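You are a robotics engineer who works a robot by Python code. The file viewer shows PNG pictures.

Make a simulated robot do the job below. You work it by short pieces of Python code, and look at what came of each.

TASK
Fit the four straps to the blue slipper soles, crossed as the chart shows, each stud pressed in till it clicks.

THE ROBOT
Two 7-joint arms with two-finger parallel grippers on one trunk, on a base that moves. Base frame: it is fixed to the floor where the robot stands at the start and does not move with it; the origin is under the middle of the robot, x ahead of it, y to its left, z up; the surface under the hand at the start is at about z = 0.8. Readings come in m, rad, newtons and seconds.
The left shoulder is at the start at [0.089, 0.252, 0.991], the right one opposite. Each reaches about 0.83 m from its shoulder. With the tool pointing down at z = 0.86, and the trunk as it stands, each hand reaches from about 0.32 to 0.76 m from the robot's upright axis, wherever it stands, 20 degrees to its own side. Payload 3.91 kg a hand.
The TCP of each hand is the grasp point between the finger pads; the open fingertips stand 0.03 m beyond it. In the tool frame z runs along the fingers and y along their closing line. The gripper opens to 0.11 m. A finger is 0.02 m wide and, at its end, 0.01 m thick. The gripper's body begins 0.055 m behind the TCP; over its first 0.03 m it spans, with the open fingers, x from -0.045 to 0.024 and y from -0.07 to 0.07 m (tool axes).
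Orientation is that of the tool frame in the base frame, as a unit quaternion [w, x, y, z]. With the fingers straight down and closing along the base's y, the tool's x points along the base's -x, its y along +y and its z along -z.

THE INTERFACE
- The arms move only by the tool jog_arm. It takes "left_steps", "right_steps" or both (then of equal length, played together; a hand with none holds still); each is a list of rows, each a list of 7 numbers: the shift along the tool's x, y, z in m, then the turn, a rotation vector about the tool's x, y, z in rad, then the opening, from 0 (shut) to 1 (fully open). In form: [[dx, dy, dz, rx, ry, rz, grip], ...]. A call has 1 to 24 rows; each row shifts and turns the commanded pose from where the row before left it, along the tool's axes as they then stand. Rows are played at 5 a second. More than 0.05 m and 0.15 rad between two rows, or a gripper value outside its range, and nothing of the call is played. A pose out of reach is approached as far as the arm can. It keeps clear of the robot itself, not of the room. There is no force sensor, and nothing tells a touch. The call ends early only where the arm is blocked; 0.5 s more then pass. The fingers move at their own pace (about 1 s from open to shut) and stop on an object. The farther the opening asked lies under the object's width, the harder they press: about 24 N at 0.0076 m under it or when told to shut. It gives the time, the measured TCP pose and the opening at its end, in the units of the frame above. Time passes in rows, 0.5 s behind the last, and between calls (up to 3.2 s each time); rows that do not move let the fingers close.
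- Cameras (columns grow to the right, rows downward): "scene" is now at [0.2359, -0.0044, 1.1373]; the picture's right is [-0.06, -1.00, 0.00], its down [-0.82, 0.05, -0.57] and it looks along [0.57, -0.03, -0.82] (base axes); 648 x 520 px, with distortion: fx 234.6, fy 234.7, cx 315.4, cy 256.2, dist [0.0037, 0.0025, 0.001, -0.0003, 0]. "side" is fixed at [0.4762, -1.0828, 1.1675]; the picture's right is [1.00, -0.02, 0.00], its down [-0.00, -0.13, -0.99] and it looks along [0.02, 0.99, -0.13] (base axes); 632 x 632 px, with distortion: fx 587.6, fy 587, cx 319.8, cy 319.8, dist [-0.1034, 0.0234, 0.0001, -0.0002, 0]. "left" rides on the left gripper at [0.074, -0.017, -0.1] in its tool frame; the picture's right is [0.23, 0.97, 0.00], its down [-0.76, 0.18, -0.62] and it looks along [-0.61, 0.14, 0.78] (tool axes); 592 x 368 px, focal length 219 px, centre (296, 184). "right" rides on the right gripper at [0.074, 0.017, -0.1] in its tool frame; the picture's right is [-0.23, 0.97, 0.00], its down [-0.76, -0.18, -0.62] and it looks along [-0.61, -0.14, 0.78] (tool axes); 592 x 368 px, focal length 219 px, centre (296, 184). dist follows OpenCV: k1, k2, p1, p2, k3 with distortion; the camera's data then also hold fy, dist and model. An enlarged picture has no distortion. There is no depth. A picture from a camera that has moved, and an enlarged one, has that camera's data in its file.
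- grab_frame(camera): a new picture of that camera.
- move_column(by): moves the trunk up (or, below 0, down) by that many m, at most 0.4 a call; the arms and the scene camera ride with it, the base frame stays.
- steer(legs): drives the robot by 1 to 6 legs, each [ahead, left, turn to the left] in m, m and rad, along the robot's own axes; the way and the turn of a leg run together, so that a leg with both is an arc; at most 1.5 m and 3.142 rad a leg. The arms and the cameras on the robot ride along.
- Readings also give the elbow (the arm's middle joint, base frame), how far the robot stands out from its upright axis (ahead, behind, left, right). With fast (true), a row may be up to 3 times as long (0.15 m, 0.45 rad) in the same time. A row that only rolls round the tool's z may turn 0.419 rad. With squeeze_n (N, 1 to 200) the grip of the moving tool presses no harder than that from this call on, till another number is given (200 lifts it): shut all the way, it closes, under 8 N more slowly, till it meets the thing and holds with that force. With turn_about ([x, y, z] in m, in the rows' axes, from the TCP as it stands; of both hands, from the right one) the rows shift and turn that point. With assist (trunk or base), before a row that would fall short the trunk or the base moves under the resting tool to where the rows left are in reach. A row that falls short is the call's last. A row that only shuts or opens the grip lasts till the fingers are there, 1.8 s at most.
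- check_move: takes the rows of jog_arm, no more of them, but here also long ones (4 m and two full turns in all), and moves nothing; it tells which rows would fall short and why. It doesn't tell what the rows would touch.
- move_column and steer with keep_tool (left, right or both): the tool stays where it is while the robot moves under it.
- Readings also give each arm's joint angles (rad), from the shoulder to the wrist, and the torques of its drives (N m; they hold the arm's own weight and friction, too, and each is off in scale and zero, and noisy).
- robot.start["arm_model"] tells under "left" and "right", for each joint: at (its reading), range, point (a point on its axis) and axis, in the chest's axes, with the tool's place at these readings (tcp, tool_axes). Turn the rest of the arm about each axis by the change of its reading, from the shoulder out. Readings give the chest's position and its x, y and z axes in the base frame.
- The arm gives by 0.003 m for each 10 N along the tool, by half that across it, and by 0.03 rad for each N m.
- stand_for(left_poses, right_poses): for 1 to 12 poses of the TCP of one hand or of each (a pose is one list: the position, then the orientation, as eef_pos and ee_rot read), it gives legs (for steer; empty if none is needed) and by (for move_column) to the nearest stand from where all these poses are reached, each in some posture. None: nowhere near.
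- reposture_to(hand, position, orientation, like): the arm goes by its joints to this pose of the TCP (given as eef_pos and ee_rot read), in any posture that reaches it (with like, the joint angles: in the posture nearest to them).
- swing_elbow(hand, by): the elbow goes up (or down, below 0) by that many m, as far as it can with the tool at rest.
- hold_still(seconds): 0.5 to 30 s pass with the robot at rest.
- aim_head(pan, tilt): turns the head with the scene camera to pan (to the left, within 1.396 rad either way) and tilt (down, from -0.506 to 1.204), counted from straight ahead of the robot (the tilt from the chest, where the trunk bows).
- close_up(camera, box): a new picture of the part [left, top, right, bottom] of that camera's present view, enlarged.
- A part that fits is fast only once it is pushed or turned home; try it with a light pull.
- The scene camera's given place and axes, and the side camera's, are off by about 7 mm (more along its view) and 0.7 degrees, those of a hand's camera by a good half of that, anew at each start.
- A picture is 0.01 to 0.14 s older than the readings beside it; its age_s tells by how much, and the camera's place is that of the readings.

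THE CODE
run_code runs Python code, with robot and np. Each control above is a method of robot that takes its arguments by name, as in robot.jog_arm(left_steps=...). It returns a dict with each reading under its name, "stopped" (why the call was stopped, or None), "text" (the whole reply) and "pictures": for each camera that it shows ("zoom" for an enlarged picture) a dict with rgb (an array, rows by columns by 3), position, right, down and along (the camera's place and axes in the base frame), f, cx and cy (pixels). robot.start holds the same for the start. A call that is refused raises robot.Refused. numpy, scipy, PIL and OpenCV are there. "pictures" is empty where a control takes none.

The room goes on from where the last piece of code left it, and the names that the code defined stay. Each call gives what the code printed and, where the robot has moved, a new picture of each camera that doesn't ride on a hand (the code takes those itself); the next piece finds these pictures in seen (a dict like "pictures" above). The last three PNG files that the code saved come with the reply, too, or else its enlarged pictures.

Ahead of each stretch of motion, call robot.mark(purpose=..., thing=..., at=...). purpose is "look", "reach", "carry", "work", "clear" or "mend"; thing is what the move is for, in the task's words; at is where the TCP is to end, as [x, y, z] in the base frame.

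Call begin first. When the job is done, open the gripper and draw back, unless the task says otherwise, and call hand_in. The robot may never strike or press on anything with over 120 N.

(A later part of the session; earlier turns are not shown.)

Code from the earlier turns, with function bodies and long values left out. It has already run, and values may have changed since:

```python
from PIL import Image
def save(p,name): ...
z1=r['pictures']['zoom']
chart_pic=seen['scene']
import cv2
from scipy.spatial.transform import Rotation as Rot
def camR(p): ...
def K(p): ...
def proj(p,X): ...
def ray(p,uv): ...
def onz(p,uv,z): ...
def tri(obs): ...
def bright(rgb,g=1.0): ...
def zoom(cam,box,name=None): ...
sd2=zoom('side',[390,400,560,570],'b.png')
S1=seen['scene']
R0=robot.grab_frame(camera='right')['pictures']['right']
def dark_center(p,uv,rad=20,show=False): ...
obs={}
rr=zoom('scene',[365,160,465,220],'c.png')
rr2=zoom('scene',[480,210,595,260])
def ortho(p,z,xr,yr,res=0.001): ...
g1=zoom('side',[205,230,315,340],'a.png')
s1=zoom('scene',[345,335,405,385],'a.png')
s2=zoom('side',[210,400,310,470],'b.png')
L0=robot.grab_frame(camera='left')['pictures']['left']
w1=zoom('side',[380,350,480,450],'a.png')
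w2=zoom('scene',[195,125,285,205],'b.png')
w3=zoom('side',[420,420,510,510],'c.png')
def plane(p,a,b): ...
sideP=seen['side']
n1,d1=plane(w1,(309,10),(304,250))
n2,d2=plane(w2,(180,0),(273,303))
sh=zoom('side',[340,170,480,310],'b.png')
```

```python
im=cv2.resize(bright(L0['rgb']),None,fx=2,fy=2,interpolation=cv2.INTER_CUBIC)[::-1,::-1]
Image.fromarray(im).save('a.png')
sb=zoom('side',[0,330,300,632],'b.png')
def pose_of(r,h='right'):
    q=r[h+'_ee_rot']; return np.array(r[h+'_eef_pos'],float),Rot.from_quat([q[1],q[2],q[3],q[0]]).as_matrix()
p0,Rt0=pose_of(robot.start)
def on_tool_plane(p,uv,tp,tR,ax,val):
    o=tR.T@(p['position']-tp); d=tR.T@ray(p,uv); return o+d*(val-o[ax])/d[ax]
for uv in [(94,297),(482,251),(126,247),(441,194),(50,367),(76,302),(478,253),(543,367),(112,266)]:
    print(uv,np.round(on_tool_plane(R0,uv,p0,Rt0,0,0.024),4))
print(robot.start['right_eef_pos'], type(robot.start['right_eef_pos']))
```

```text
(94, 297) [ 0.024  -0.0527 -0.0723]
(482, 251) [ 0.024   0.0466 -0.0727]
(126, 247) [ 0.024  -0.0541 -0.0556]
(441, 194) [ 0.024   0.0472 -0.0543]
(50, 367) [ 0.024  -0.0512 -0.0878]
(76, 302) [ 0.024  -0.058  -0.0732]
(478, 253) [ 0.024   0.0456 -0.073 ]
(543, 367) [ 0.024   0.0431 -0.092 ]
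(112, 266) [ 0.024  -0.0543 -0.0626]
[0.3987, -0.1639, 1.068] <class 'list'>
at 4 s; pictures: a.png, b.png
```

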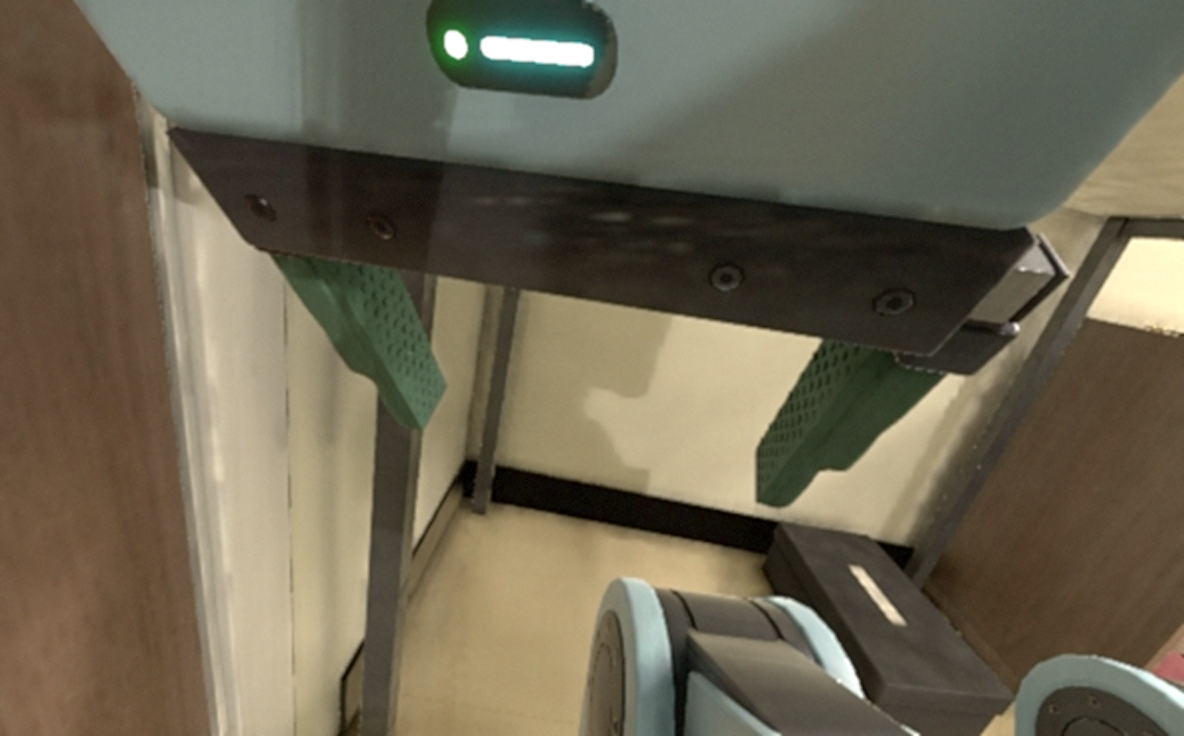

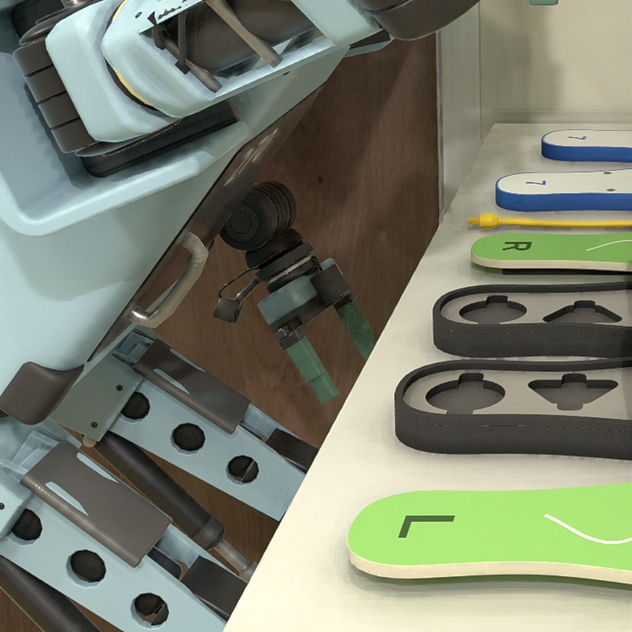

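```python
from scipy.optimize import least_squares
AM=robot.start['arm_model']['right']
q_at=np.array(AM['at']); PTS=np.array(AM['point']); AX=np.array(AM['axis']); AX/=np.linalg.norm(AX,axis=1)[:,None]
LIM=np.array(AM['range']); T0=np.array(AM['tcp']); 
def orth(R): u,s,vt=np.linalg.svd(R); return u@vt
TR0=orth(np.array(AM['tool_axes']).T)
def chest_of(r): return np.array(r['chest position']),orth(np.array(r['chest axes']).T)
def rod(a,t):
    Kx=np.array([[0,-a[2],a[1]],[a[2],0,-a[0]],[-a[1],a[0],0]]); return np.eye(3)+np.sin(t)*Kx+(1-np.cos(t))*Kx@Kx
def fk(q,ch):
    R=np.eye(3);t=np.zeros(3);pts=[];axs=[]
    for i in range(7):
        pts.append(R@PTS[i]+t); axs.append(R@AX[i])
        Ri=rod(AX[i],q[i]-q_at[i]); t=R@(PTS[i]-Ri@PTS[i])+t; R=R@Ri
    cp,cR=ch
    return cp+cR@(R@T0+t),cR@R@TR0,cp+np.array(pts)@cR.T,np.array(axs)@cR.T
CH0=chest_of(robot.start)
p,R,pts,axs=fk(np.array(robot.start['right_joint angles']),CH0); print(p,np.round(R,3)); print(np.round(pts,3))
def ik(p,R,q0,ch,w=0.01,it=60):
    q=np.clip(np.array(q0,float),LIM[:,0]+.01,LIM[:,1]-.01)
    for k in range(it):
        a,B,pts,axs=fk(q,ch)
        e=np.r_[p-a,0.2*Rot.from_matrix(R@B.T).as_rotvec()]
        if np.linalg.norm(e)<1e-4: break
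        J=np.r_[np.cross(axs,a-pts).T,0.2*axs.T]
        free=np.ones(7,bool)
        for _ in range(3):
            Jf=J*free; dq=Jf.T@np.linalg.solve(Jf@Jf.T+w*w*np.eye(6),e)
            bad=((q+dq<LIM[:,0]+.01)&(dq<0))|((q+dq>LIM[:,1]-.01)&(dq>0))
            if not (bad&free).any(): break
            free&=~bad
        m=np.abs(dq).max(); 
        if m>0.3: dq*=0.3/m
        q=np.clip(q+dq,LIM[:,0]+.01,LIM[:,1]-.01)
    return q,np.linalg.norm(e)
# floor things seen by the left camera (rotated x2 picture coordinates)
def Lpix(u,v): return ((1183-u)/2,(735-v)/2)
for n,(u,v) in dict(leg_far=(481,513),box1=(765,570),box2=(868,735),leg_r=(915,590)).items(): print(n,onz(L0,Lpix(u,v),0))
S0=robot.start['pictures']['scene']
print('leg near-left',onz(S0,(239,404),0),onz(S0,(239,398),0),'right',onz(S0,(449,384),0),onz(S0,(449,391),0))
print('shelf',onz(chart_pic,(27,470),1.28), proj(sideP,[[0.55,0.33,1.28],[0.55,0.33,1.26]]))
print(tri([(sh,(48,302)),(chart_pic,(27,471))]), tri([(sh,(438,543)),(S1,(226,32))]))
```

```text
[ 0.40052605 -0.16402115  1.06723451] [[-1.     0.002 -0.   ]
 [ 0.002  1.    -0.001]
 [ 0.    -0.001 -1.   ]]
[[ 0.09  -0.182  0.991]
 [ 0.09  -0.252  0.991]
 [ 0.163 -0.312  1.022]
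 [ 0.345 -0.431  1.112]
 [ 0.379 -0.352  1.168]
 [ 0.401 -0.164  1.257]
 [ 0.401 -0.164  1.202]]
leg_far [0.73300544 0.31816908 0.        ]
box1 [ 0.72095815 -0.27222805  0.        ]
box2 [ 0.42716002 -0.31665283  0.        ]
leg_r [ 0.74481842 -0.61535376  0.        ]
leg near-left [0.31225785 0.30461602 0.        ] [0.33341422 0.30739816 0.        ] right [ 0.33425864 -0.58212553  0.        ] [ 0.3088849  -0.57207336  0.        ]
shelf [ 0.1997357  -0.03102041  1.28      ] [[340.59709554 198.29054557]
 [340.57298093 206.77514874]]
(array([0.57360889, 0.31326089, 1.19153024]), [0.001004897339019979, 0.001004897339020323]) (array([0.77919625, 0.29134968, 1.06130332]), [0.002552096847455118, 0.0025520968474548175])
at 4 s; pictures: none, as the robot has not moved
```

```python
f1=zoom('right',[150,140,250,202],'a.png')
f2=zoom('right',[345,108,445,170],'b.png')
f3=zoom('scene',[500,130,600,210],'c.png')
def tool2w(P,tp,tR): return tp+np.atleast_2d(P)@tR.T
for s in (-1,1):
    C=[[0.01,s*0.055,0.03],[-0.01,s*0.055,0.03]]
    print(s,proj(f1 if s<0 else f2,tool2w(C,p0,Rt0)), proj(g1,tool2w(C,p0,Rt0)))
print(proj(f3,tool2w([[0.01,0.055,0.03],[-0.01,0.055,0.03],[0.01,0.065,0.03],[-0.01,0.065,0.03]],p0,Rt0)))
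```

```text
-1 [[384.65206118  79.55185651]
 [456.72154189 214.55778146]] [[265.13471639 594.48714293]
 [342.1717974  594.28834699]]
1 [[205.37344215  60.87145331]
 [204.42433582 227.53227012]] [[302.45929131 538.63349852]
 [370.91581482 538.47631564]]
[[284.58182831 510.29449767]
 [214.55536134 394.04605298]
 [178.80109062 497.6799861 ]
 [116.80418479 383.16844318]]
at 4 s; pictures: a.png, b.png, c.png
```

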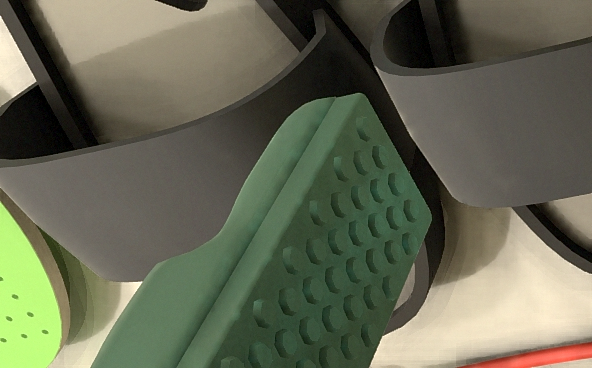

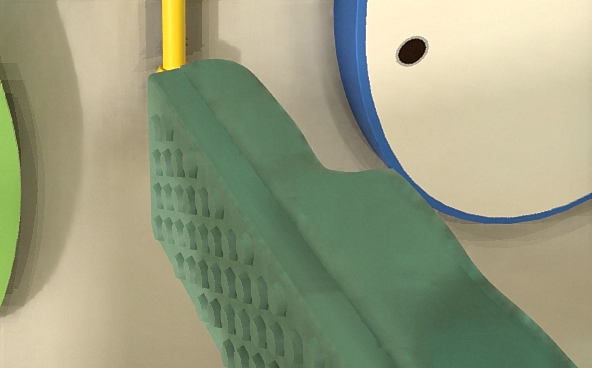

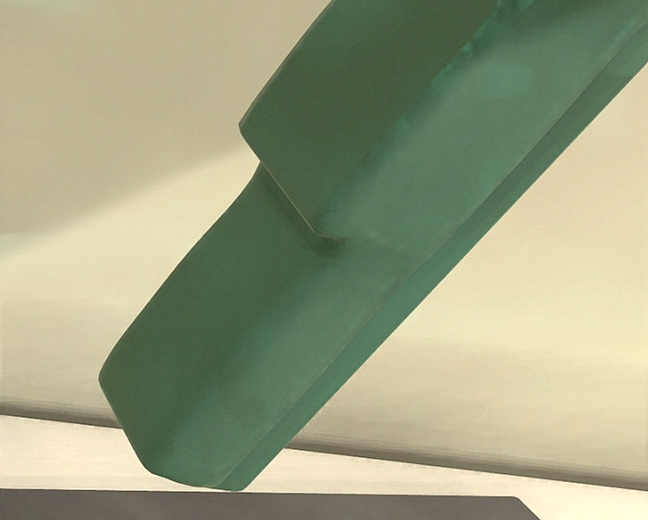

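```python
CAMS=['scene','side','right']
def meta(p): return {k:v for k,v in p.items() if k!='rgb'}
CAL={c:np.zeros(6) for c in CAMS}
def fix(p,c,cal=None):
    d=(cal or CAL)[c]; R=camR(p); q=dict(p); R2=R@Rot.from_rotvec(d[3:]).as_matrix()
    q['position']=p['position']+R@d[:3]; q['right'],q['down'],q['along']=R2.T; return q
def fproj(p,R,pos,X):
    Xc=(X-pos)@R; x,y=Xc[0]/Xc[2],Xc[1]/Xc[2]
    if 'dist' in p:
        k1,k2,p1,p2,k3=p['dist']; r2=x*x+y*y; s=1+k1*r2+k2*r2*r2
        x,y=x*s+2*p1*x*y+p2*(r2+2*x*x),y*s+p1*(r2+2*y*y)+2*p2*x*y
    return np.array([p['f']*x+p['cx'],p.get('fy',p['f'])*y+p['cy']]),Xc[2]
OBS=[]   # (camera, picture, point name or fixed xyz, pixel, sigma in m)
def add(c,p,pt,uv,s=0.0004):
    m=meta(p); m['R']=camR(p); OBS.append((c,m,pt,np.array(uv,float),s))
for n,l in obs.items():
    for c,(p,uv) in zip(CAMS,l): add(c,p,n,uv)
for n,uv in dict(A_fl=(169,196),A_fr=(264,199),A_rl=(138,273),A_rr=(223,276),B_fl=(367,227),B_fr=(466,216),B_rl=(381,308),B_rr=(471,296)).items():
    add('scene',z1,n,dark_center(z1,uv,12)[0])
add('side',w1,'T_fl',(296,269),.001); add('scene',w2,'T_fl',(318,249),.001)
add('side',s2,'T_nl',(133,47),.001); add('scene',S1,'T_nl',(107,341),.002)
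add('side',w1,'Y1_far',(232,274),.001); add('scene',w2,'Y1_far',(368,285),.001)
add('side',w3,'R1_r',(417,398),.001); add('scene',rr,'R1_r',(588,272),.001)
add('side',s2,'Y2_near',(53,355),.0007); add('scene',s1,'Y2_near',(305,425),.0007)
add('side',sd2,'R2_r',(172,548),.0007); add('scene',rr2,'R2_r',(607,301),.001)
tw=lambda P: tool2w(P,p0,Rt0)[0]
add('right',f1,tw([.01,-.055,.03]),(362,91)); add('right',f1,tw([-.01,-.055,.03]),(433,222))
add('right',f2,tw([.01,.055,.03]),(148,74)); add('right',f2,tw([-.01,.055,.03]),(152,238))
add('scene',f3,tw([.01,.055,.03]),(243,492),.001)
add('side',g1,tw([.01,-.063,.03]),(256,589),.001); add('side',g1,tw([-.01,-.063,.03]),(337,589),.001); add('side',g1,tw([-.01,.055,.03]),(370,527),.001)
PT={}
def ba(verbose=True):
    names=sorted({o[2] for o in OBS if isinstance(o[2],str)})
    for n in names:
        if n not in PT:
            l=[(fix(o[1],o[0]),o[3]) for o in OBS if isinstance(o[2],str) and o[2]==n]
            PT[n]=tri(l)[0] if len(l)>1 else onz(l[0][0],l[0][1],0.82)
    x0=np.r_[np.concatenate([CAL[c] for c in CAMS]),np.concatenate([PT[n] for n in names]),PT.get('zs',0.82),PT.get('zt',0.80)]
    pri={'scene':[.004,.004,.007,.008,.008,.008],'side':[.004,.004,.007,.008,.008,.008],'right':[.003,.003,.004,.005,.005,.005]}
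    def res(x,split=False):
        cal={c:x[6*i:6*i+6] for i,c in enumerate(CAMS)}; P=dict(zip(names,x[18:-2].reshape(-1,3))); zs,zt=x[-2:]
        dR={c:Rot.from_rotvec(cal[c][3:]).as_matrix() for c in CAMS}; out=[]
        for c,m,pt,uv,s in OBS:
            X=P[pt] if isinstance(pt,str) else pt
            w,z=fproj(m,m['R']@dR[c],m['position']+m['R']@cal[c][:3],X); out.append((w-uv)*z/m['f']/s)
        if split: return out
        ex=[cal[c]/pri[c] for c in CAMS]
        for n in names:
            if n[:2] in('A_','B_'): ex.append([(P[n][2]-zs)/.0002])
            if n[:2]=='T_': ex.append([(P[n][2]-zt)/.0005])
            if n[:3] in('Y1_','Y2_','R1_','R2_'): ex.append([(P[n][2]-zt-.0072)/.0007])
        return np.concatenate(out+ex)
    sol=least_squares(res,x0,x_scale=0.001,loss='soft_l1',f_scale=2)
    x=sol.x
    for i,c in enumerate(CAMS): CAL[c]=x[6*i:6*i+6]
    PT.update(dict(zip(names,x[18:-2].reshape(-1,3)))); PT['zs'],PT['zt']=x[-2:]
    cov=np.linalg.inv(sol.jac.T@sol.jac); sd=np.sqrt(np.diag(cov))
    if verbose:
        for c in CAMS: print(c,np.round(CAL[c]*1000,1))
        for i,n in enumerate(names): print(n,np.round(PT[n],4),np.round(sd[18+3*i:21+3*i]*1000,1))
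        print('zs',PT['zs'],'zt',PT['zt'],sd[-2:])
        rs=res(x,True); print('rms',np.sqrt(np.mean(np.square(rs))),'big',[(o[0],o[2] if isinstance(o[2],str) else 'tool',np.round(r_*o[4]*1000,1).tolist()) for o,r_ in zip(OBS,rs) if np.linalg.norm(r_)>2.5])
ba()
```

```text
scene [-2.7  3.1 -6.8 -3.7  2.5 -0.1]
side [-0.9 -3.  13.9 -6.3  0.3 -7.2]
right [ 3.6 -1.1 -4.5 -4.4  4.   8.3]
A_fl [0.5357 0.2273 0.8195] [1.5 1.6 1.2]
A_fr [0.5295 0.16   0.8196] [1.4 1.3 1.2]
A_rl [0.4691 0.2293 0.8197] [1.2 1.5 1.2]
A_rr [0.4641 0.174  0.8196] [1.1 1.2 1.2]
B_fl [0.4995 0.0857 0.8195] [1.2 1.  1.2]
B_fr [0.506  0.0186 0.8195] [1.2 0.8 1.2]
B_rl [0.4342 0.0712 0.8196] [0.9 0.8 1.2]
B_rr [0.4396 0.0161 0.8195] [0.9 0.7 1.2]
R1_r [ 0.7414 -0.2132  0.8091] [2.4 1.9 1.4]
R2_r [ 0.6267 -0.4319  0.809 ] [1.9 2.5 1.4]
T_fl [0.7671 0.3343 0.8017] [2.9 2.8 1.4]
T_nl [0.2831 0.3328 0.8018] [1.3 2.7 1.4]
Y1_far [0.7349 0.298  0.8089] [2.7 2.6 1.4]
Y2_near [ 0.3109 -0.0439  0.8091] [0.8 0.8 1.4]
zs 0.8195665261029745 zt 0.8017782935844192 [0.00121759 0.0013499 ]
rms 0.33348428907929056 big []
at 4 s; pictures: none, as the robot has not moved
```

```python
from scipy import ndimage as ndi
DIM=dict(R=0.0072,r=0.0033,Lk=0.0125,Lc=0.005,Lp=0.012,rc=0.0038)
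def basis(a):
    a=a/np.linalg.norm(a); e=np.cross(a,[0,0,1.]) if abs(a[2])<0.9 else np.cross(a,[1.,0,0]); e/=np.linalg.norm(e); return a,e,np.cross(a,e)
TH=np.linspace(0,2*np.pi,48,endpoint=False)
def ring(F,a,s,r):
    a,e,f=basis(a); return F+s*a+r*(np.outer(np.cos(TH),e)+np.outer(np.sin(TH),f))
def stud_hulls(p,F,a,D=None):
    D=D or DIM
    kn=np.vstack([ring(F,a,0,D['R']),ring(F,a,-D['Lk'],D['R']),ring(F,a,-D['Lk']-D['Lc'],D['rc'])])
    pn=np.vstack([ring(F,a,0,D['r']),ring(F,a,D['Lp']-0.001,D['r']),ring(F,a,D['Lp'],D['r']-0.001)])
    return [cv2.convexHull(proj(p,x).astype(np.float32)).reshape(-1,2) for x in (kn,pn)]
def cmask(p,col):
    x=cv2.GaussianBlur(p['rgb'].astype(np.float32),(0,0),1.0)+2; r,g,b=x[...,0],x[...,1],x[...,2]
    if col=='red': return (r-g)/(r+g)>0.22
    if col=='yellow': return ((g-b)/(g+b)>0.33)&(r>g*0.98)
    if col=='green': return (g>r*1.08)&(g>b*0.98)
def sdf_poly(h,pts):
    # signed distance to a convex polygon (approximate outside corners)
    e=np.roll(h,-1,0)-h; L=np.linalg.norm(e,axis=1); k=L>1e-6; n=np.stack([e[k,1],-e[k,0]],1)/L[k,None]
    if ((h.mean(0)-h[k][0])@n[0])>0: n=-n
    return (pts@n.T-np.sum(h[k]*n,1)).max(1)
def edge_pts(p,col,F,a,band=0.004,skip=None):
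    m=cmask(p,col); m=ndi.binary_opening(m,iterations=1); m=ndi.binary_fill_holes(m)
    cs,_=cv2.findContours(m.astype(np.uint8),cv2.RETR_EXTERNAL,cv2.CHAIN_APPROX_NONE)
    if not cs: return np.zeros((0,2))
    pts=np.vstack([c.reshape(-1,2) for c in cs]).astype(float)
    H,W=m.shape; pts=pts[(pts[:,0]>1)&(pts[:,0]<W-2)&(pts[:,1]>1)&(pts[:,1]<H-2)]
    sc=p['f']/((F-p['position'])@p['along'])
    hs=stud_hulls(p,F,a); d=np.minimum(*[sdf_poly(h,pts) for h in hs]); pts=pts[np.abs(d)<band*sc]
    gr=ndi.binary_dilation(ndi.binary_opening(cmask(p,'green'),iterations=2),iterations=5)
    pts=pts[~gr[pts[:,1].astype(int),pts[:,0].astype(int)]]
    cord=cv2.convexHull(proj(p,np.vstack([ring(F,a,-0.0175,0.0047),ring(F,a,-0.03,0.006)])).astype(np.float32)).reshape(-1,2)
    pts=pts[sdf_poly(cord,pts)>0]
    if skip is not None: pts=pts[~skip(pts)]
    return pts[::max(1,len(pts)//150)]
def fit_stud(views,col,F,a,dims=False,prior=None,name=None,bands=(0.005,0.002,0.0012)):
    F=np.array(F,float); a=np.array(a,float)/np.linalg.norm(a); D=dict(DIM); ks=['R','r','Lk','Lc','Lp']
    for band in bands:
        E=[edge_pts(p,col,F,a,band) for p in views]; a0,e,f=basis(a); F0=F.copy()
        def un(x):
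            aa=a0+x[3]*e*50+x[4]*f*50; DD=dict(D)
            if dims: DD.update(dict(zip(ks,x[5:])))
            return F0+x[:3],aa/np.linalg.norm(aa),DD
        def res(x):
            FF,aa,DD=un(x); out=[]
            for p,pts in zip(views,E):
                if len(pts)==0: continue
                sc=p['f']/((FF-p['position'])@p['along'])
                out.append((np.minimum(*[sdf_poly(h.astype(float),pts) for h in stud_hulls(p,FF,aa,DD)])+0.5)/sc/0.0003)
            out.append(x[:5]/0.02)
            if prior: out.append(prior(FF,aa))
            return np.concatenate(out)
        x0=np.r_[np.zeros(5),[D[k] for k in ks] if dims else []]
        def jac(x): 
            return np.stack([(res(x+2e-5*v)-res(x-2e-5*v))/4e-5 for v in np.eye(len(x))],1)
        s=least_squares(res,x0,jac=jac,loss='soft_l1',x_scale=0.001,max_nfev=30); F,a,D=un(s.x)
    if name: overlay(views,F,a,name,E,D)
    return (F,a,D) if dims else (F,a)
def overlay(views,F,a,name,E=None,D=None,extra=None):
    ims=[]
    for i,p in enumerate(views):
        im=np.ascontiguousarray(bright(p['rgb']))
        for h in stud_hulls(p,F,a,D): cv2.polylines(im,[np.round(h*16).astype(np.int32)],True,(0,255,255),1,cv2.LINE_AA,4)
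        if E is not None:
            for q in E[i]: cv2.circle(im,(int(q[0]),int(q[1])),1,(0,0,255),-1)
        if extra is not None:
            for q in proj(p,extra): cv2.drawMarker(im,(int(round(q[0])),int(round(q[1]))),(255,0,255),cv2.MARKER_CROSS,9,1)
        ims.append(im)
    H=max(i.shape[0] for i in ims); Image.fromarray(np.hstack([np.pad(i,((0,H-i.shape[0]),(0,0),(0,0))) for i in ims])).save(name)
LAST={}
def look(cam,X,half=0.03,name=None,base=None):
    b=base or robot.grab_frame(camera=cam)['pictures'][cam]; bf=fix(b,cam); u,v=proj(bf,X)[0]; H,W=b['rgb'].shape[:2]
    h=half*b['f']/((np.array(X)-bf['position'])@bf['along']); h=max(h,H/14); w=h*W/H
    box=[max(u-w,0),max(v-h,0),min(u+w,W),min(v+h,H)]
    raw=zoom(cam,box,name); q=fix(raw,cam); q['raw']=raw; return q
F,a,D=fit_stud([fix(s1,'scene'),fix(s2,'side')],'yellow',PT['Y2_near']+[0.012,0,0],[-1,0,0],dims=True,name='a.png'); print(F,a,D)
v=[look('scene',PT['R2_r']+[0,.015,0]),look('side',PT['R2_r']+[0,.015,0])]
F,a,D=fit_stud(v,'red',PT['R2_r']+[0,0.012,0],[0,-1,0],dims=True,name='b.png'); print(F,a,D)
```

```text
[ 0.32241717 -0.04375534  0.80890201] [-0.99994022 -0.01051427  0.0030019 ] {'R': np.float64(0.006840060371457867), 'r': np.float64(0.003144372720684103), 'Lk': np.float64(0.010930407736359858), 'Lc': np.float64(0.005468813964251226), 'Lp': np.float64(0.011678936366268012), 'rc': 0.0038}
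[ 0.62720023 -0.42004991  0.80802398] [-0.02004629 -0.99932939  0.03064176] {'R': np.float64(0.006875682147048929), 'r': np.float64(0.0031293970054984866), 'Lk': np.float64(0.010701935969802318), 'Lc': np.float64(0.017925496755823354), 'Lp': np.float64(0.011773165812702666), 'rc': 0.0038}
at 4 s; pictures: a.png, b.png
```

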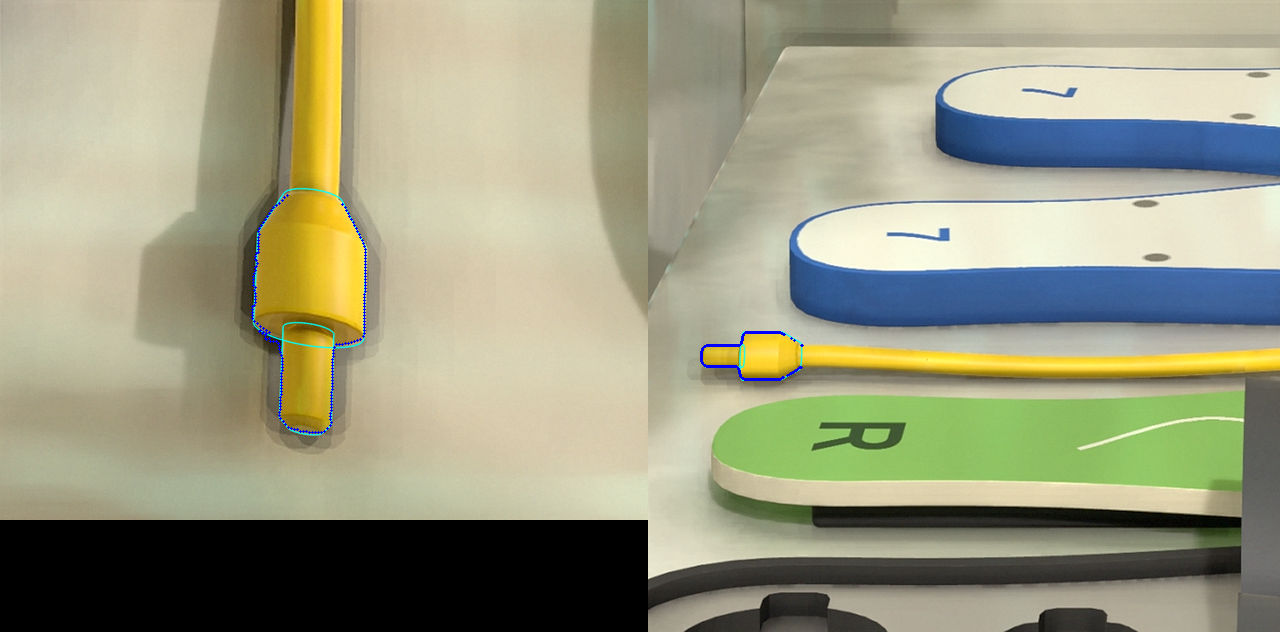

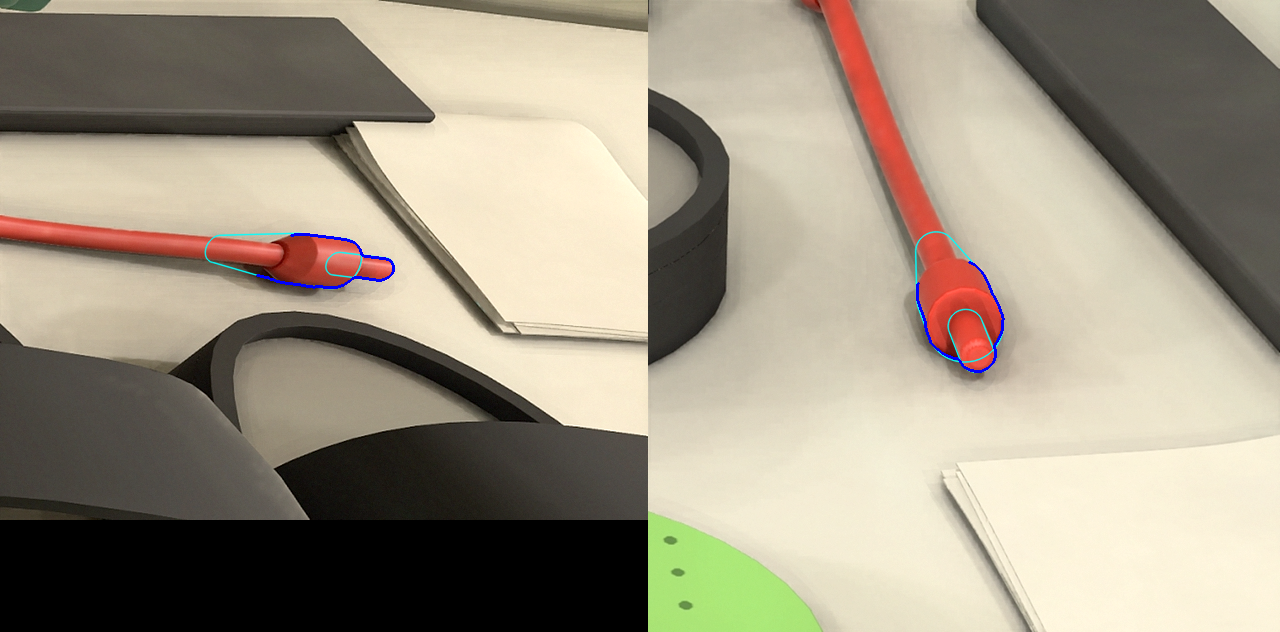

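```python
DIM.update(R=0.00695,r=0.00315,Lk=0.011,Lc=0.0052,Lp=0.0118)
from scipy.spatial.transform import RotationSpline
from scipy.interpolate import PchipInterpolator, CubicSpline
Z=np.array([0,0,1.]); rad=np.radians
def azv(d): return np.array([np.cos(rad(d)),np.sin(rad(d)),0.])
def grip_pose(F,a,u,phi,d=0.0065,m=0.0008):
    a=np.array(a,float);a/=np.linalg.norm(a); u=np.array(u,float); u=u-a*(u@a); u/=np.linalg.norm(u); ph=rad(phi)
    z=np.cos(ph)*a-np.sin(ph)*u; x=-np.sin(ph)*a-np.cos(ph)*u; y=np.cross(z,x)
    tip=np.array(F)+a*(-m-0.01*np.sin(ph))+u*(-d+0.01*np.cos(ph))
    return tip-0.03*z,np.stack([x,y,z],1)
CMD=dict(p=p0.copy(),R=Rt0.copy(),g=1.0); ST={'r':robot.start}
def make_path(wps,step=0.04,rstep=0.125,start=None,ease=2.0,nmin=2):
    # wps: list of (p,R,g); one smooth curve through them, eased at both ends
    s0=start or (CMD['p'],CMD['R'],CMD['g']); W=[s0]+list(wps)
    P=np.array([w[0] for w in W]); Rs=Rot.from_matrix(np.array([w[1] for w in W])); G=np.array([w[2] for w in W],float)
    d=[max(np.linalg.norm(P[i+1]-P[i])/step,(Rs[i].inv()*Rs[i+1]).magnitude()/rstep,0.05) for i in range(len(W)-1)]
    t=np.r_[0,np.cumsum(d)]; tt=np.linspace(0,t[-1],400)
    pp=PchipInterpolator(t,P)(tt); gg=PchipInterpolator(t,G)(tt)
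    Q=Rs.as_quat()
    for i in range(1,len(Q)):
        if Q[i]@Q[i-1]<0: Q[i]=-Q[i]
    fq=PchipInterpolator(t,Q); fp=PchipInterpolator(t,P); fg=PchipInterpolator(t,G)
    rr_=Rot.from_quat(fq(tt))
    ds=np.maximum(np.linalg.norm(np.diff(pp,axis=0),axis=1)/step,(rr_[:-1].inv()*rr_[1:]).magnitude()/rstep)+1e-6
    S=np.r_[0,np.cumsum(ds)]
    n=nmin
    while True:
        k=np.arange(n)+0.5; v=np.minimum(1,np.minimum(k,n-k)/ease) if ease else np.ones(n)
        if v.sum()>=S[-1]: break
        n+=1
    ts=np.interp(np.cumsum(v)/v.sum()*S[-1],S,tt)
    return [(fp(x),Rot.from_quat(fq(x)).as_matrix(),float(np.clip(fg(x),0,1))) for x in ts]
def to_rows(path,start=None):
    p,R=(start or (CMD['p'],CMD['R']))[:2]; rows=[]
    for a,B,g in path:
        rows.append([float(x) for x in np.r_[R.T@(a-p),Rot.from_matrix(R.T@B).as_rotvec(),g]]); p,R=a,B
    return rows
def boxpts(x,y,z): return np.array([[i,j,k] for i in x for j in y for k in z])
def hand_pts(g):
    h=g*0.055
    return dict(finger=np.vstack([boxpts((-.01,.01),(-h-.01,-h,h,h+.01),(.03,)),boxpts((-.0105,.0105),(-h-.015,h+.015),(0.002,-.045))]),
      body=np.vstack([boxpts((-.024,.024),(-.052,0,.052),(-.055,-.105)),boxpts((-.045,),(-.03,.03),(-.06,-.105))]),
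      cam=boxpts((.06,.095),(-.01,.04),(-.09,-.125)))
def room_clear(P,r=0):
    P=np.atleast_2d(P); o={}
    o['back']=(0.777-P[:,0]).min()-r; o['left']=(0.366-P[:,1]).min()-r
    o['table']=np.hypot(np.maximum(0.283-P[:,0],0),P[:,2]-0.802).min()-r if (P[:,2]>0.802).all() else (P[:,2]-0.802).min()-r
    o['shelf']=np.hypot(np.maximum(0.57-P[:,0],0),np.maximum(1.188-P[:,2],0)).min()-r
    return o
def sim(path,q=None,ch=None,every=3):
    q=np.array(ST['r']['right_joint angles']) if q is None else q; ch=ch or chest_of(ST['r']); worst={}
    for i,(p,R,g) in enumerate(path):
        q,e=ik(p,R,q,ch); _,_,pts,_=fk(q,ch)
        parts={k:(p+v@R.T,0) for k,v in hand_pts(g).items()}
        parts['wrist']=(np.linspace(p-0.13*R[:,2],pts[5],3),0.055); parts['fore']=(np.linspace(pts[3],pts[5],6),0.06)
        for k,(P,r_) in parts.items():
            for n,c in room_clear(P,r_).items():
                if c<worst.get((k,n),(9,))[0]: worst[(k,n)]=(round(float(c),3),i)
        if every and (i%every==0 or i==len(path)-1 or e>2e-3): print(i,np.round(p,3),np.round(q,2),'el',np.round(pts[3],2),'wr',np.round(pts[5],2),'ERR %.3f'%e if e>2e-3 else '')
    print({k:v for k,v in worst.items() if v[0]<0.04}); return q
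def check(path):
    rows=to_rows(path)
    if len(rows)>24:
        idx=np.unique(np.round(np.linspace(0,len(path)-1,24)).astype(int)); rows=to_rows([path[i] for i in idx])
    print(robot.check_move(right_steps=rows)['text'])
v=[look('scene',PT['R2_r']+[0,.015,0]),look('side',PT['R2_r']+[0,.015,0])]
F_R2,a_R2=fit_stud(v,'red',PT['R2_r']+[0,0.012,0],[0,-1,0]); print(F_R2,a_R2)
PHI=63
pg,Rg=grip_pose(F_R2*[1,1,0]+[0,0,PT['zt']+.007],[-0.01,-1,0],Z,PHI)
pre=pg-0.035*Rg[:,2]
path1=make_path([(pre-0.05*Rg[:,2]+[-0.02,0,0],Rg,0.32),(pre,Rg,0.3)])
print(len(path1)); q1=sim(path1); check(path1)
pi_,Ri_=grip_pose(PT['A_fr']+[0,0,0.025],-Z,-azv(125),PHI)
pm,Rm=grip_pose([0.61,-0.3,0.97],[0,-0.75,-0.66],[0,-1,0.5],PHI)
pm2,Rm2=grip_pose([0.57,-0.03,0.93],-Z,-azv(110),PHI)
path2=make_path([(pg+[0,0,0.06],Rg,0),(pm,Rm,0),(pm2,Rm2,0),(pi_,Ri_,0)],start=(pg,Rg,0))
print(len(path2)); q2=sim(path2,q1); check(path1+path2)
```

```text
[ 0.62717713 -0.41996303  0.80802699] [-0.01680901 -0.99940225  0.03020917]
19
0 [ 0.401 -0.166  1.068] [ 2.63  0.66 -1.22  1.91 -1.    2.   -1.67] el [ 0.34 -0.43  1.12] wr [ 0.4  -0.16  1.26] 
3 [ 0.427 -0.186  1.065] [ 2.72  0.68 -1.36  1.88 -1.09  2.   -1.49] el [ 0.33 -0.44  1.13] wr [ 0.41 -0.17  1.25] 
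6 [ 0.456 -0.21   1.055] [ 2.78  0.69 -1.51  1.84 -1.18  2.   -1.28] el [ 0.32 -0.44  1.14] wr [ 0.44 -0.17  1.24] 
9 [ 0.489 -0.24   1.035] [ 2.8   0.69 -1.66  1.78 -1.29  2.   -1.07] el [ 0.32 -0.44  1.14] wr [ 0.47 -0.18  1.22] 
12 [ 0.535 -0.283  0.996] [ 2.74  0.68 -1.78  1.67 -1.44  1.98 -0.89] el [ 0.33 -0.44  1.13] wr [ 0.53 -0.21  1.17] 
15 [ 0.597 -0.346  0.924] [ 2.61  0.69 -1.9   1.46 -1.62  1.86 -0.9 ] el [ 0.35 -0.44  1.09] wr [ 0.6  -0.26  1.09] 
18 [ 0.628 -0.381  0.865] [ 2.5   0.68 -1.94  1.32 -1.69  1.72 -0.98] el [ 0.36 -0.44  1.06] wr [ 0.63 -0.29  1.03] 
{('finger', 'table'): (0.031, 18), ('wrist', 'shelf'): (-0.009, 12), ('fore', 'shelf'): (-0.014, 12)}
every row is in reach
23
0 [ 0.627 -0.397  0.844] [ 2.47  0.71 -1.95  1.32 -1.72  1.68 -0.99] el [ 0.35 -0.45  1.05] wr [ 0.63 -0.31  1.01] 
3 [ 0.624 -0.381  0.946] [ 2.61  0.7  -1.85  1.25 -1.57  1.81 -1.1 ] el [ 0.34 -0.44  1.09] wr [ 0.62 -0.32  1.13] 
6 [ 0.616 -0.333  0.994] [ 2.62  0.72 -1.69  1.18 -1.31  1.81 -1.09] el [ 0.34 -0.45  1.1 ] wr [ 0.61 -0.34  1.18] 
9 [ 0.605 -0.266  1.002] [ 2.53  0.74 -1.55  1.22 -1.05  1.69 -1.01] el [ 0.34 -0.45  1.08] wr [ 0.61 -0.34  1.18] 
12 [ 0.595 -0.184  0.987] [ 2.37  0.72 -1.43  1.27 -0.82  1.52 -1.05] el [ 0.36 -0.45  1.04] wr [ 0.62 -0.31  1.12] 
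15 [ 0.582 -0.077  0.96 ] [ 2.18  0.57 -1.34  1.28 -0.66  1.35 -1.2 ] el [ 0.39 -0.41  0.99] wr [ 0.64 -0.24  1.05] 
18 [0.564 0.034 0.921] [ 2.1   0.32 -1.35  1.19 -0.67  1.27 -1.29] el [ 0.41 -0.33  0.96] wr [ 0.64 -0.12  1.  ] 
21 [0.545 0.131 0.873] [ 2.07  0.01 -1.4   0.9  -0.7   1.34 -1.41] el [ 0.42 -0.23  0.95] wr [ 0.64 -0.01  0.96] 
22 [0.544 0.14  0.868] [ 2.07 -0.02 -1.41  0.86 -0.7   1.36 -1.42] el [ 0.42 -0.21  0.95] wr [0.64 0.   0.95] 
{('finger', 'table'): (0.01, 0), ('cam', 'shelf'): (0.034, 10), ('wrist', 'shelf'): (-0.055, 7), ('fore', 'shelf'): (-0.06, 7)}
every row is in reach
at 4 s; pictures: scene, side, 039_zoom.png, 041_zoom.png
```

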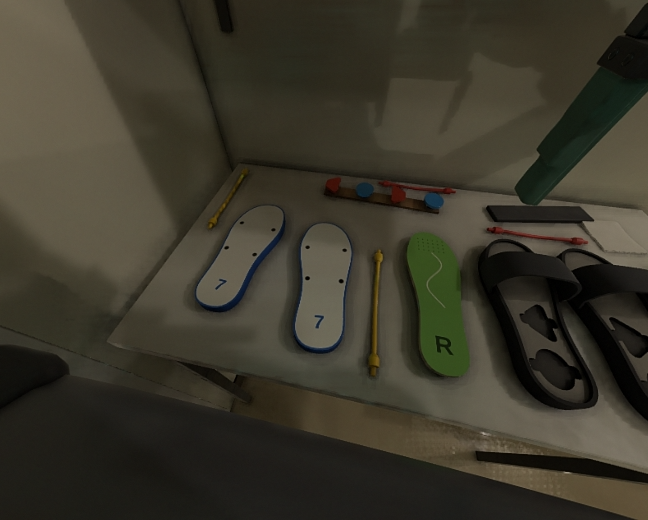

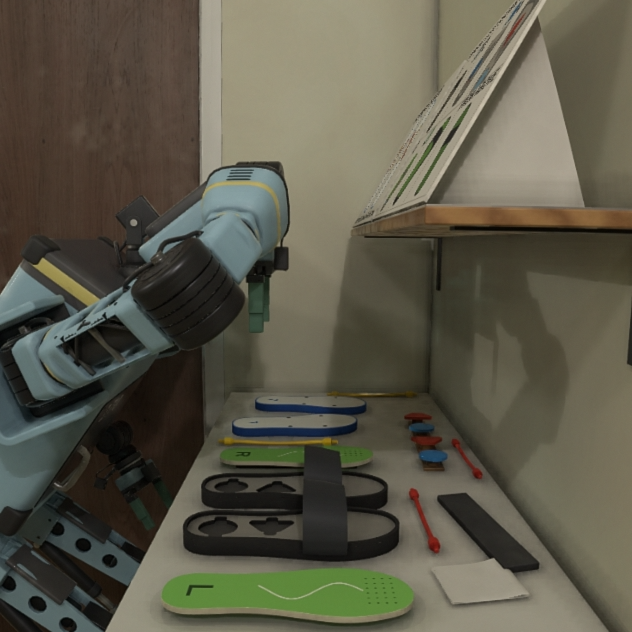

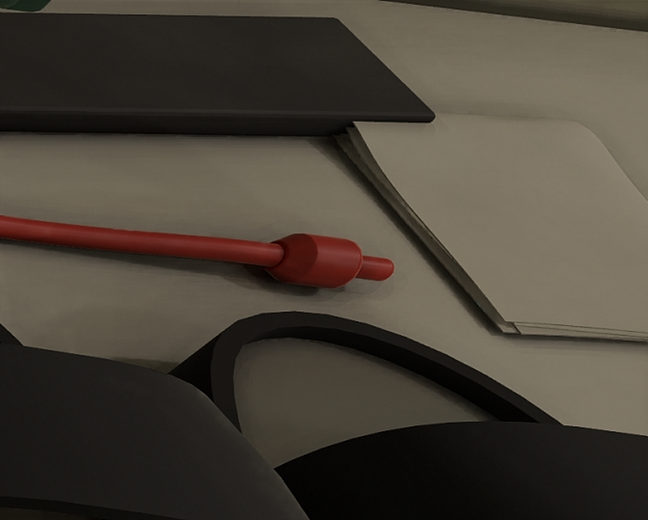

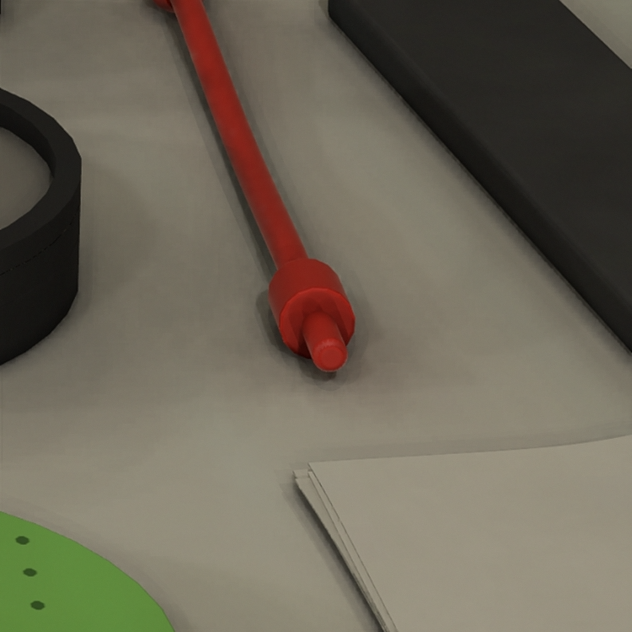

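```python
def slerp(Ra,Rb,t): return Ra@Rot.from_rotvec(t*Rot.from_matrix(Ra.T@Rb).as_rotvec()).as_matrix()
def report(r):
    p,R=pose_of(r); print('t',r['time_s'],'stopped',r['stopped'],'pos',r['right_eef_pos'],'err mm',np.round((p-CMD['p'])*1000,1),'rot err',np.round(Rot.from_matrix(R@CMD['R'].T).as_rotvec(),3),'open',r['right_opening'])
    print(' q',r['right_joint angles'],'elbow',r['right_elbow'],'tau',r['right_joint torques'],'chest',r['chest position'])
def run(path,**kw):
    assert len(path)<=24,len(path)
    r=robot.jog_arm(right_steps=to_rows(path),**kw); ST['r']=r
    CMD.update(p=path[-1][0].copy(),R=path[-1][1].copy(),g=path[-1][2]); report(r)
    if r['stopped']: print(r['text'])
    return r
path1=make_path([([0.45,-0.24,0.965],slerp(Rt0,Rg,0.45),0.7),([0.56,-0.335,0.915],slerp(Rt0,Rg,0.87),0.4),(pre,Rg,0.3)],rstep=0.135)
print(len(path1)); q1=sim(path1); 
ck=robot.check_move(right_steps=to_rows(path1)); print(ck['text'])
```

```text
15
0 [ 0.4   -0.167  1.062] [ 2.61  0.66 -1.21  1.93 -1.01  2.   -1.66] el [ 0.34 -0.43  1.11] wr [ 0.4  -0.17  1.25] 
3 [ 0.42  -0.202  1.005] [ 2.57  0.77 -1.33  2.06 -1.18  1.96 -1.4 ] el [ 0.33 -0.46  1.09] wr [ 0.41 -0.18  1.19] 
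6 [ 0.458 -0.249  0.959] [ 2.52  0.84 -1.47  2.05 -1.39  1.96 -1.17] el [ 0.32 -0.48  1.07] wr [ 0.44 -0.21  1.14] 
9 [ 0.517 -0.302  0.934] [ 2.49  0.84 -1.58  1.86 -1.59  1.98 -1.02] el [ 0.32 -0.48  1.06] wr [ 0.5  -0.23  1.11] 
12 [ 0.6   -0.363  0.887] [ 2.4   0.76 -1.68  1.48 -1.79  1.89 -0.98] el [ 0.35 -0.46  1.04] wr [ 0.6  -0.28  1.06] 
14 [ 0.628 -0.381  0.865] [ 2.36  0.71 -1.7   1.32 -1.84  1.84 -1.01] el [ 0.36 -0.45  1.03] wr [ 0.63 -0.29  1.03] 
{('finger', 'table'): (0.031, 14), ('fore', 'shelf'): (0.037, 10)}
every row is in reach
at 4 s; pictures: scene, side
```

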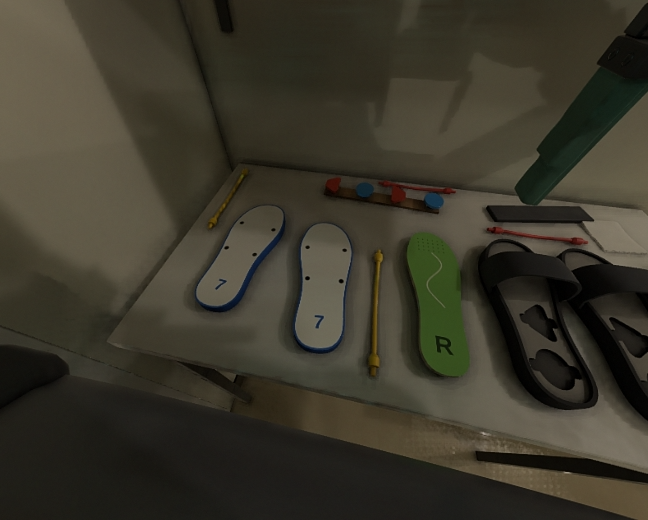

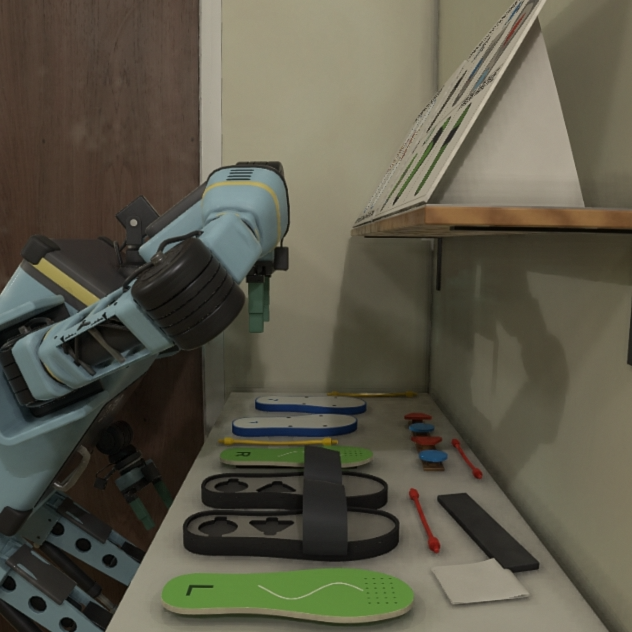

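```python
robot.mark(purpose="reach", thing="red strap", at=[float(x) for x in pre])
r=run(path1)
def views3(X,half=0.03,cams=('right','scene','side')): return [look(c,X,half) for c in cams]
V=views3(F_R2+[0,0.005,0.012],0.035)
tp,tR=pose_of(r); h=r['right_opening']/2
tips=tool2w([[sx*.01,sy*h,.03] for sx in(1,-1) for sy in (1,-1)],tp,tR)
overlay(V,F_R2,a_R2,'a.png',extra=tips)
```

```text
t 7.6 stopped None pos [0.6291, -0.3819, 0.8631] err mm [ 1.5 -1.2 -1.6] rot err [ 0.002  0.002 -0.001] open 0.0335
 q [2.447, 0.684, -1.861, 1.302, -1.745, 1.758, -1.0] elbow [0.3624, -0.4404, 1.0492] tau [19.63, -1.61, 7.39, -1.84, -0.32, 0.21, -0.15] chest [0.0737, 0.0002, 1.0031]
at 8 s; pictures: scene, side, a.png
```

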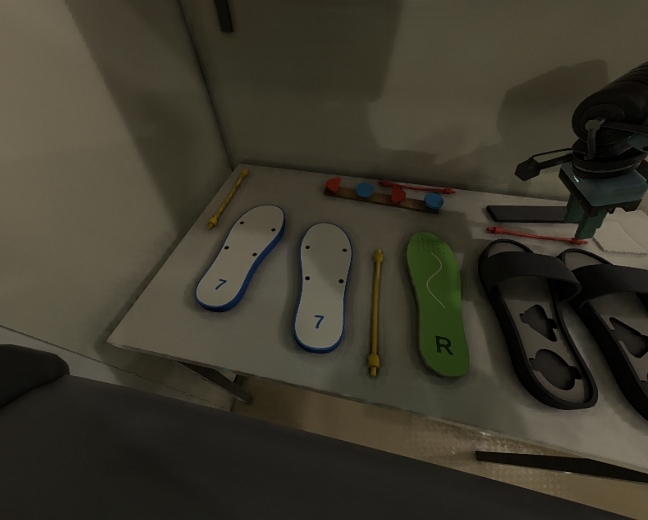

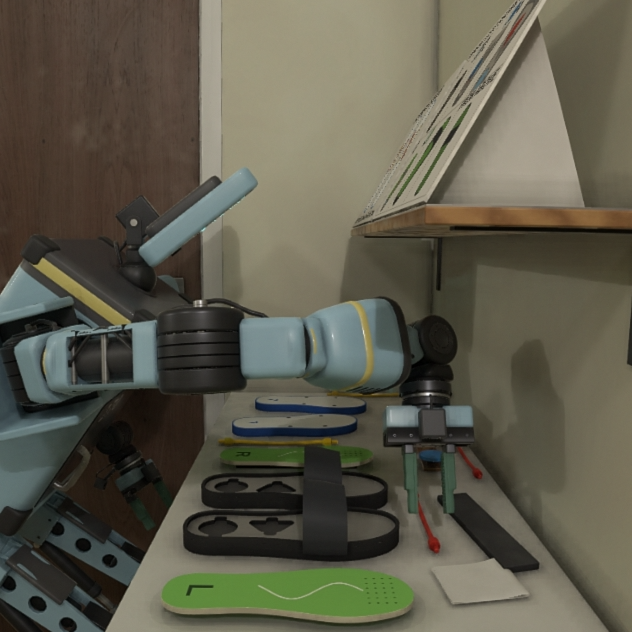

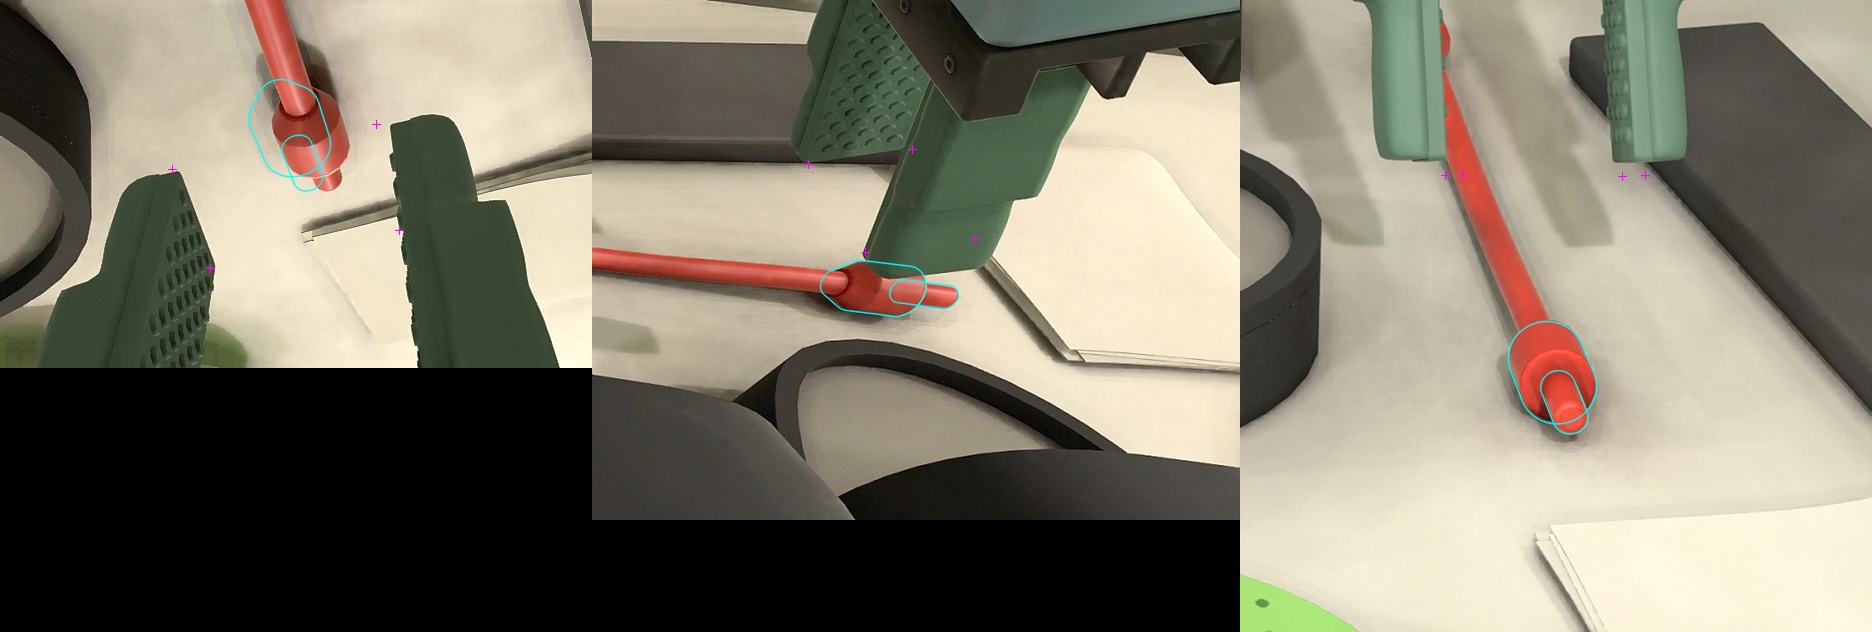

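```python
def camoff(pic,tp,tR): return tR.T@(pic['position']-tp), Rot.from_matrix(tR.T@camR(pic)).as_rotvec()
print('start',camoff(R0,p0,Rt0), camoff(robot.start['pictures']['right'],p0,Rt0))
pl,Rl=pose_of(robot.start,'left'); print('left',camoff(L0,pl,Rl))
g=robot.grab_frame(camera='right'); print(g.keys()); print(g['text'])
print('now',camoff(V[0]['raw'],tp,tR), camoff(g['pictures']['right'],tp,tR))
print(meta(V[0]['raw']))
print('fk',fk(np.array(r['right_joint angles']),chest_of(r))[0],'cmd',CMD['p'])
Image.fromarray(bright(g['pictures']['right']['rgb'])).save('a.png')
```

```text
start (array([ 0.0726,  0.0169, -0.1005]), array([-0.47775231, -0.60419283,  1.72265806])) (array([ 0.0726,  0.0169, -0.1005]), array([-0.47772666, -0.60416756,  1.72265427]))
left (array([ 0.07208572, -0.01646878, -0.10110632]), array([-0.57043206, -0.44753139,  1.28717013]))
dict_keys(['stopped', 'text', 'taken', 'pictures'])
taken
now (array([ 0.0723606 ,  0.01822807, -0.10069231]), array([-0.48029446, -0.60336146,  1.72227843])) (array([ 0.0723606 ,  0.01822807, -0.10069231]), array([-0.48029446, -0.60336146,  1.72227843]))
{'position': array([ 0.6486, -0.272 ,  0.9201]), 'right': array([ 0.9721, -0.2116,  0.1012]), 'down': array([-0.1795, -0.3938,  0.9015]), 'along': array([-0.151 , -0.8945, -0.4208]), 'f': 925.4, 'cx': 323.5, 'cy': 338.4, 'age_s': 0.048}
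fk [ 0.63091695 -0.38192068  0.86345842] cmd [ 0.6275693  -0.38074554  0.86473362]
at 8 s; pictures: a.png
```

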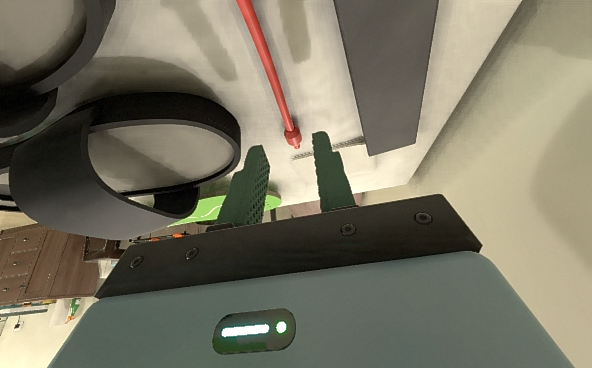

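```python
r=robot.hold_still(seconds=0.5); ST['r']=r; report(r)
tp,tR=pose_of(r); g=robot.grab_frame(camera='right')['pictures']['right']; print(camoff(g,tp,tR), g['position'])
for i,(p,n) in enumerate(zip(V,'abc')): Image.fromarray(cv2.resize(bright(p['rgb']),None,fx=2,fy=2,interpolation=cv2.INTER_CUBIC)).save(n+'.png')
```

```text
t 8.1 stopped None pos [0.629, -0.3819, 0.8633] err mm [ 1.4 -1.2 -1.4] rot err [ 0.002  0.002 -0.001] open 0.0335
 q [2.447, 0.684, -1.861, 1.304, -1.745, 1.758, -1.0] elbow [0.3585, -0.439, 1.048] tau [19.41, -1.69, 7.34, -1.71, -0.32, 0.18, -0.14] chest [0.0737, 0.0002, 1.0031]
(array([ 0.0723606 ,  0.01822807, -0.10069231]), array([-0.48054881, -0.60293488,  1.72212165])) [ 0.6485 -0.272   0.9203]
at 8 s; pictures: scene, side, a.png, b.png, c.png
```

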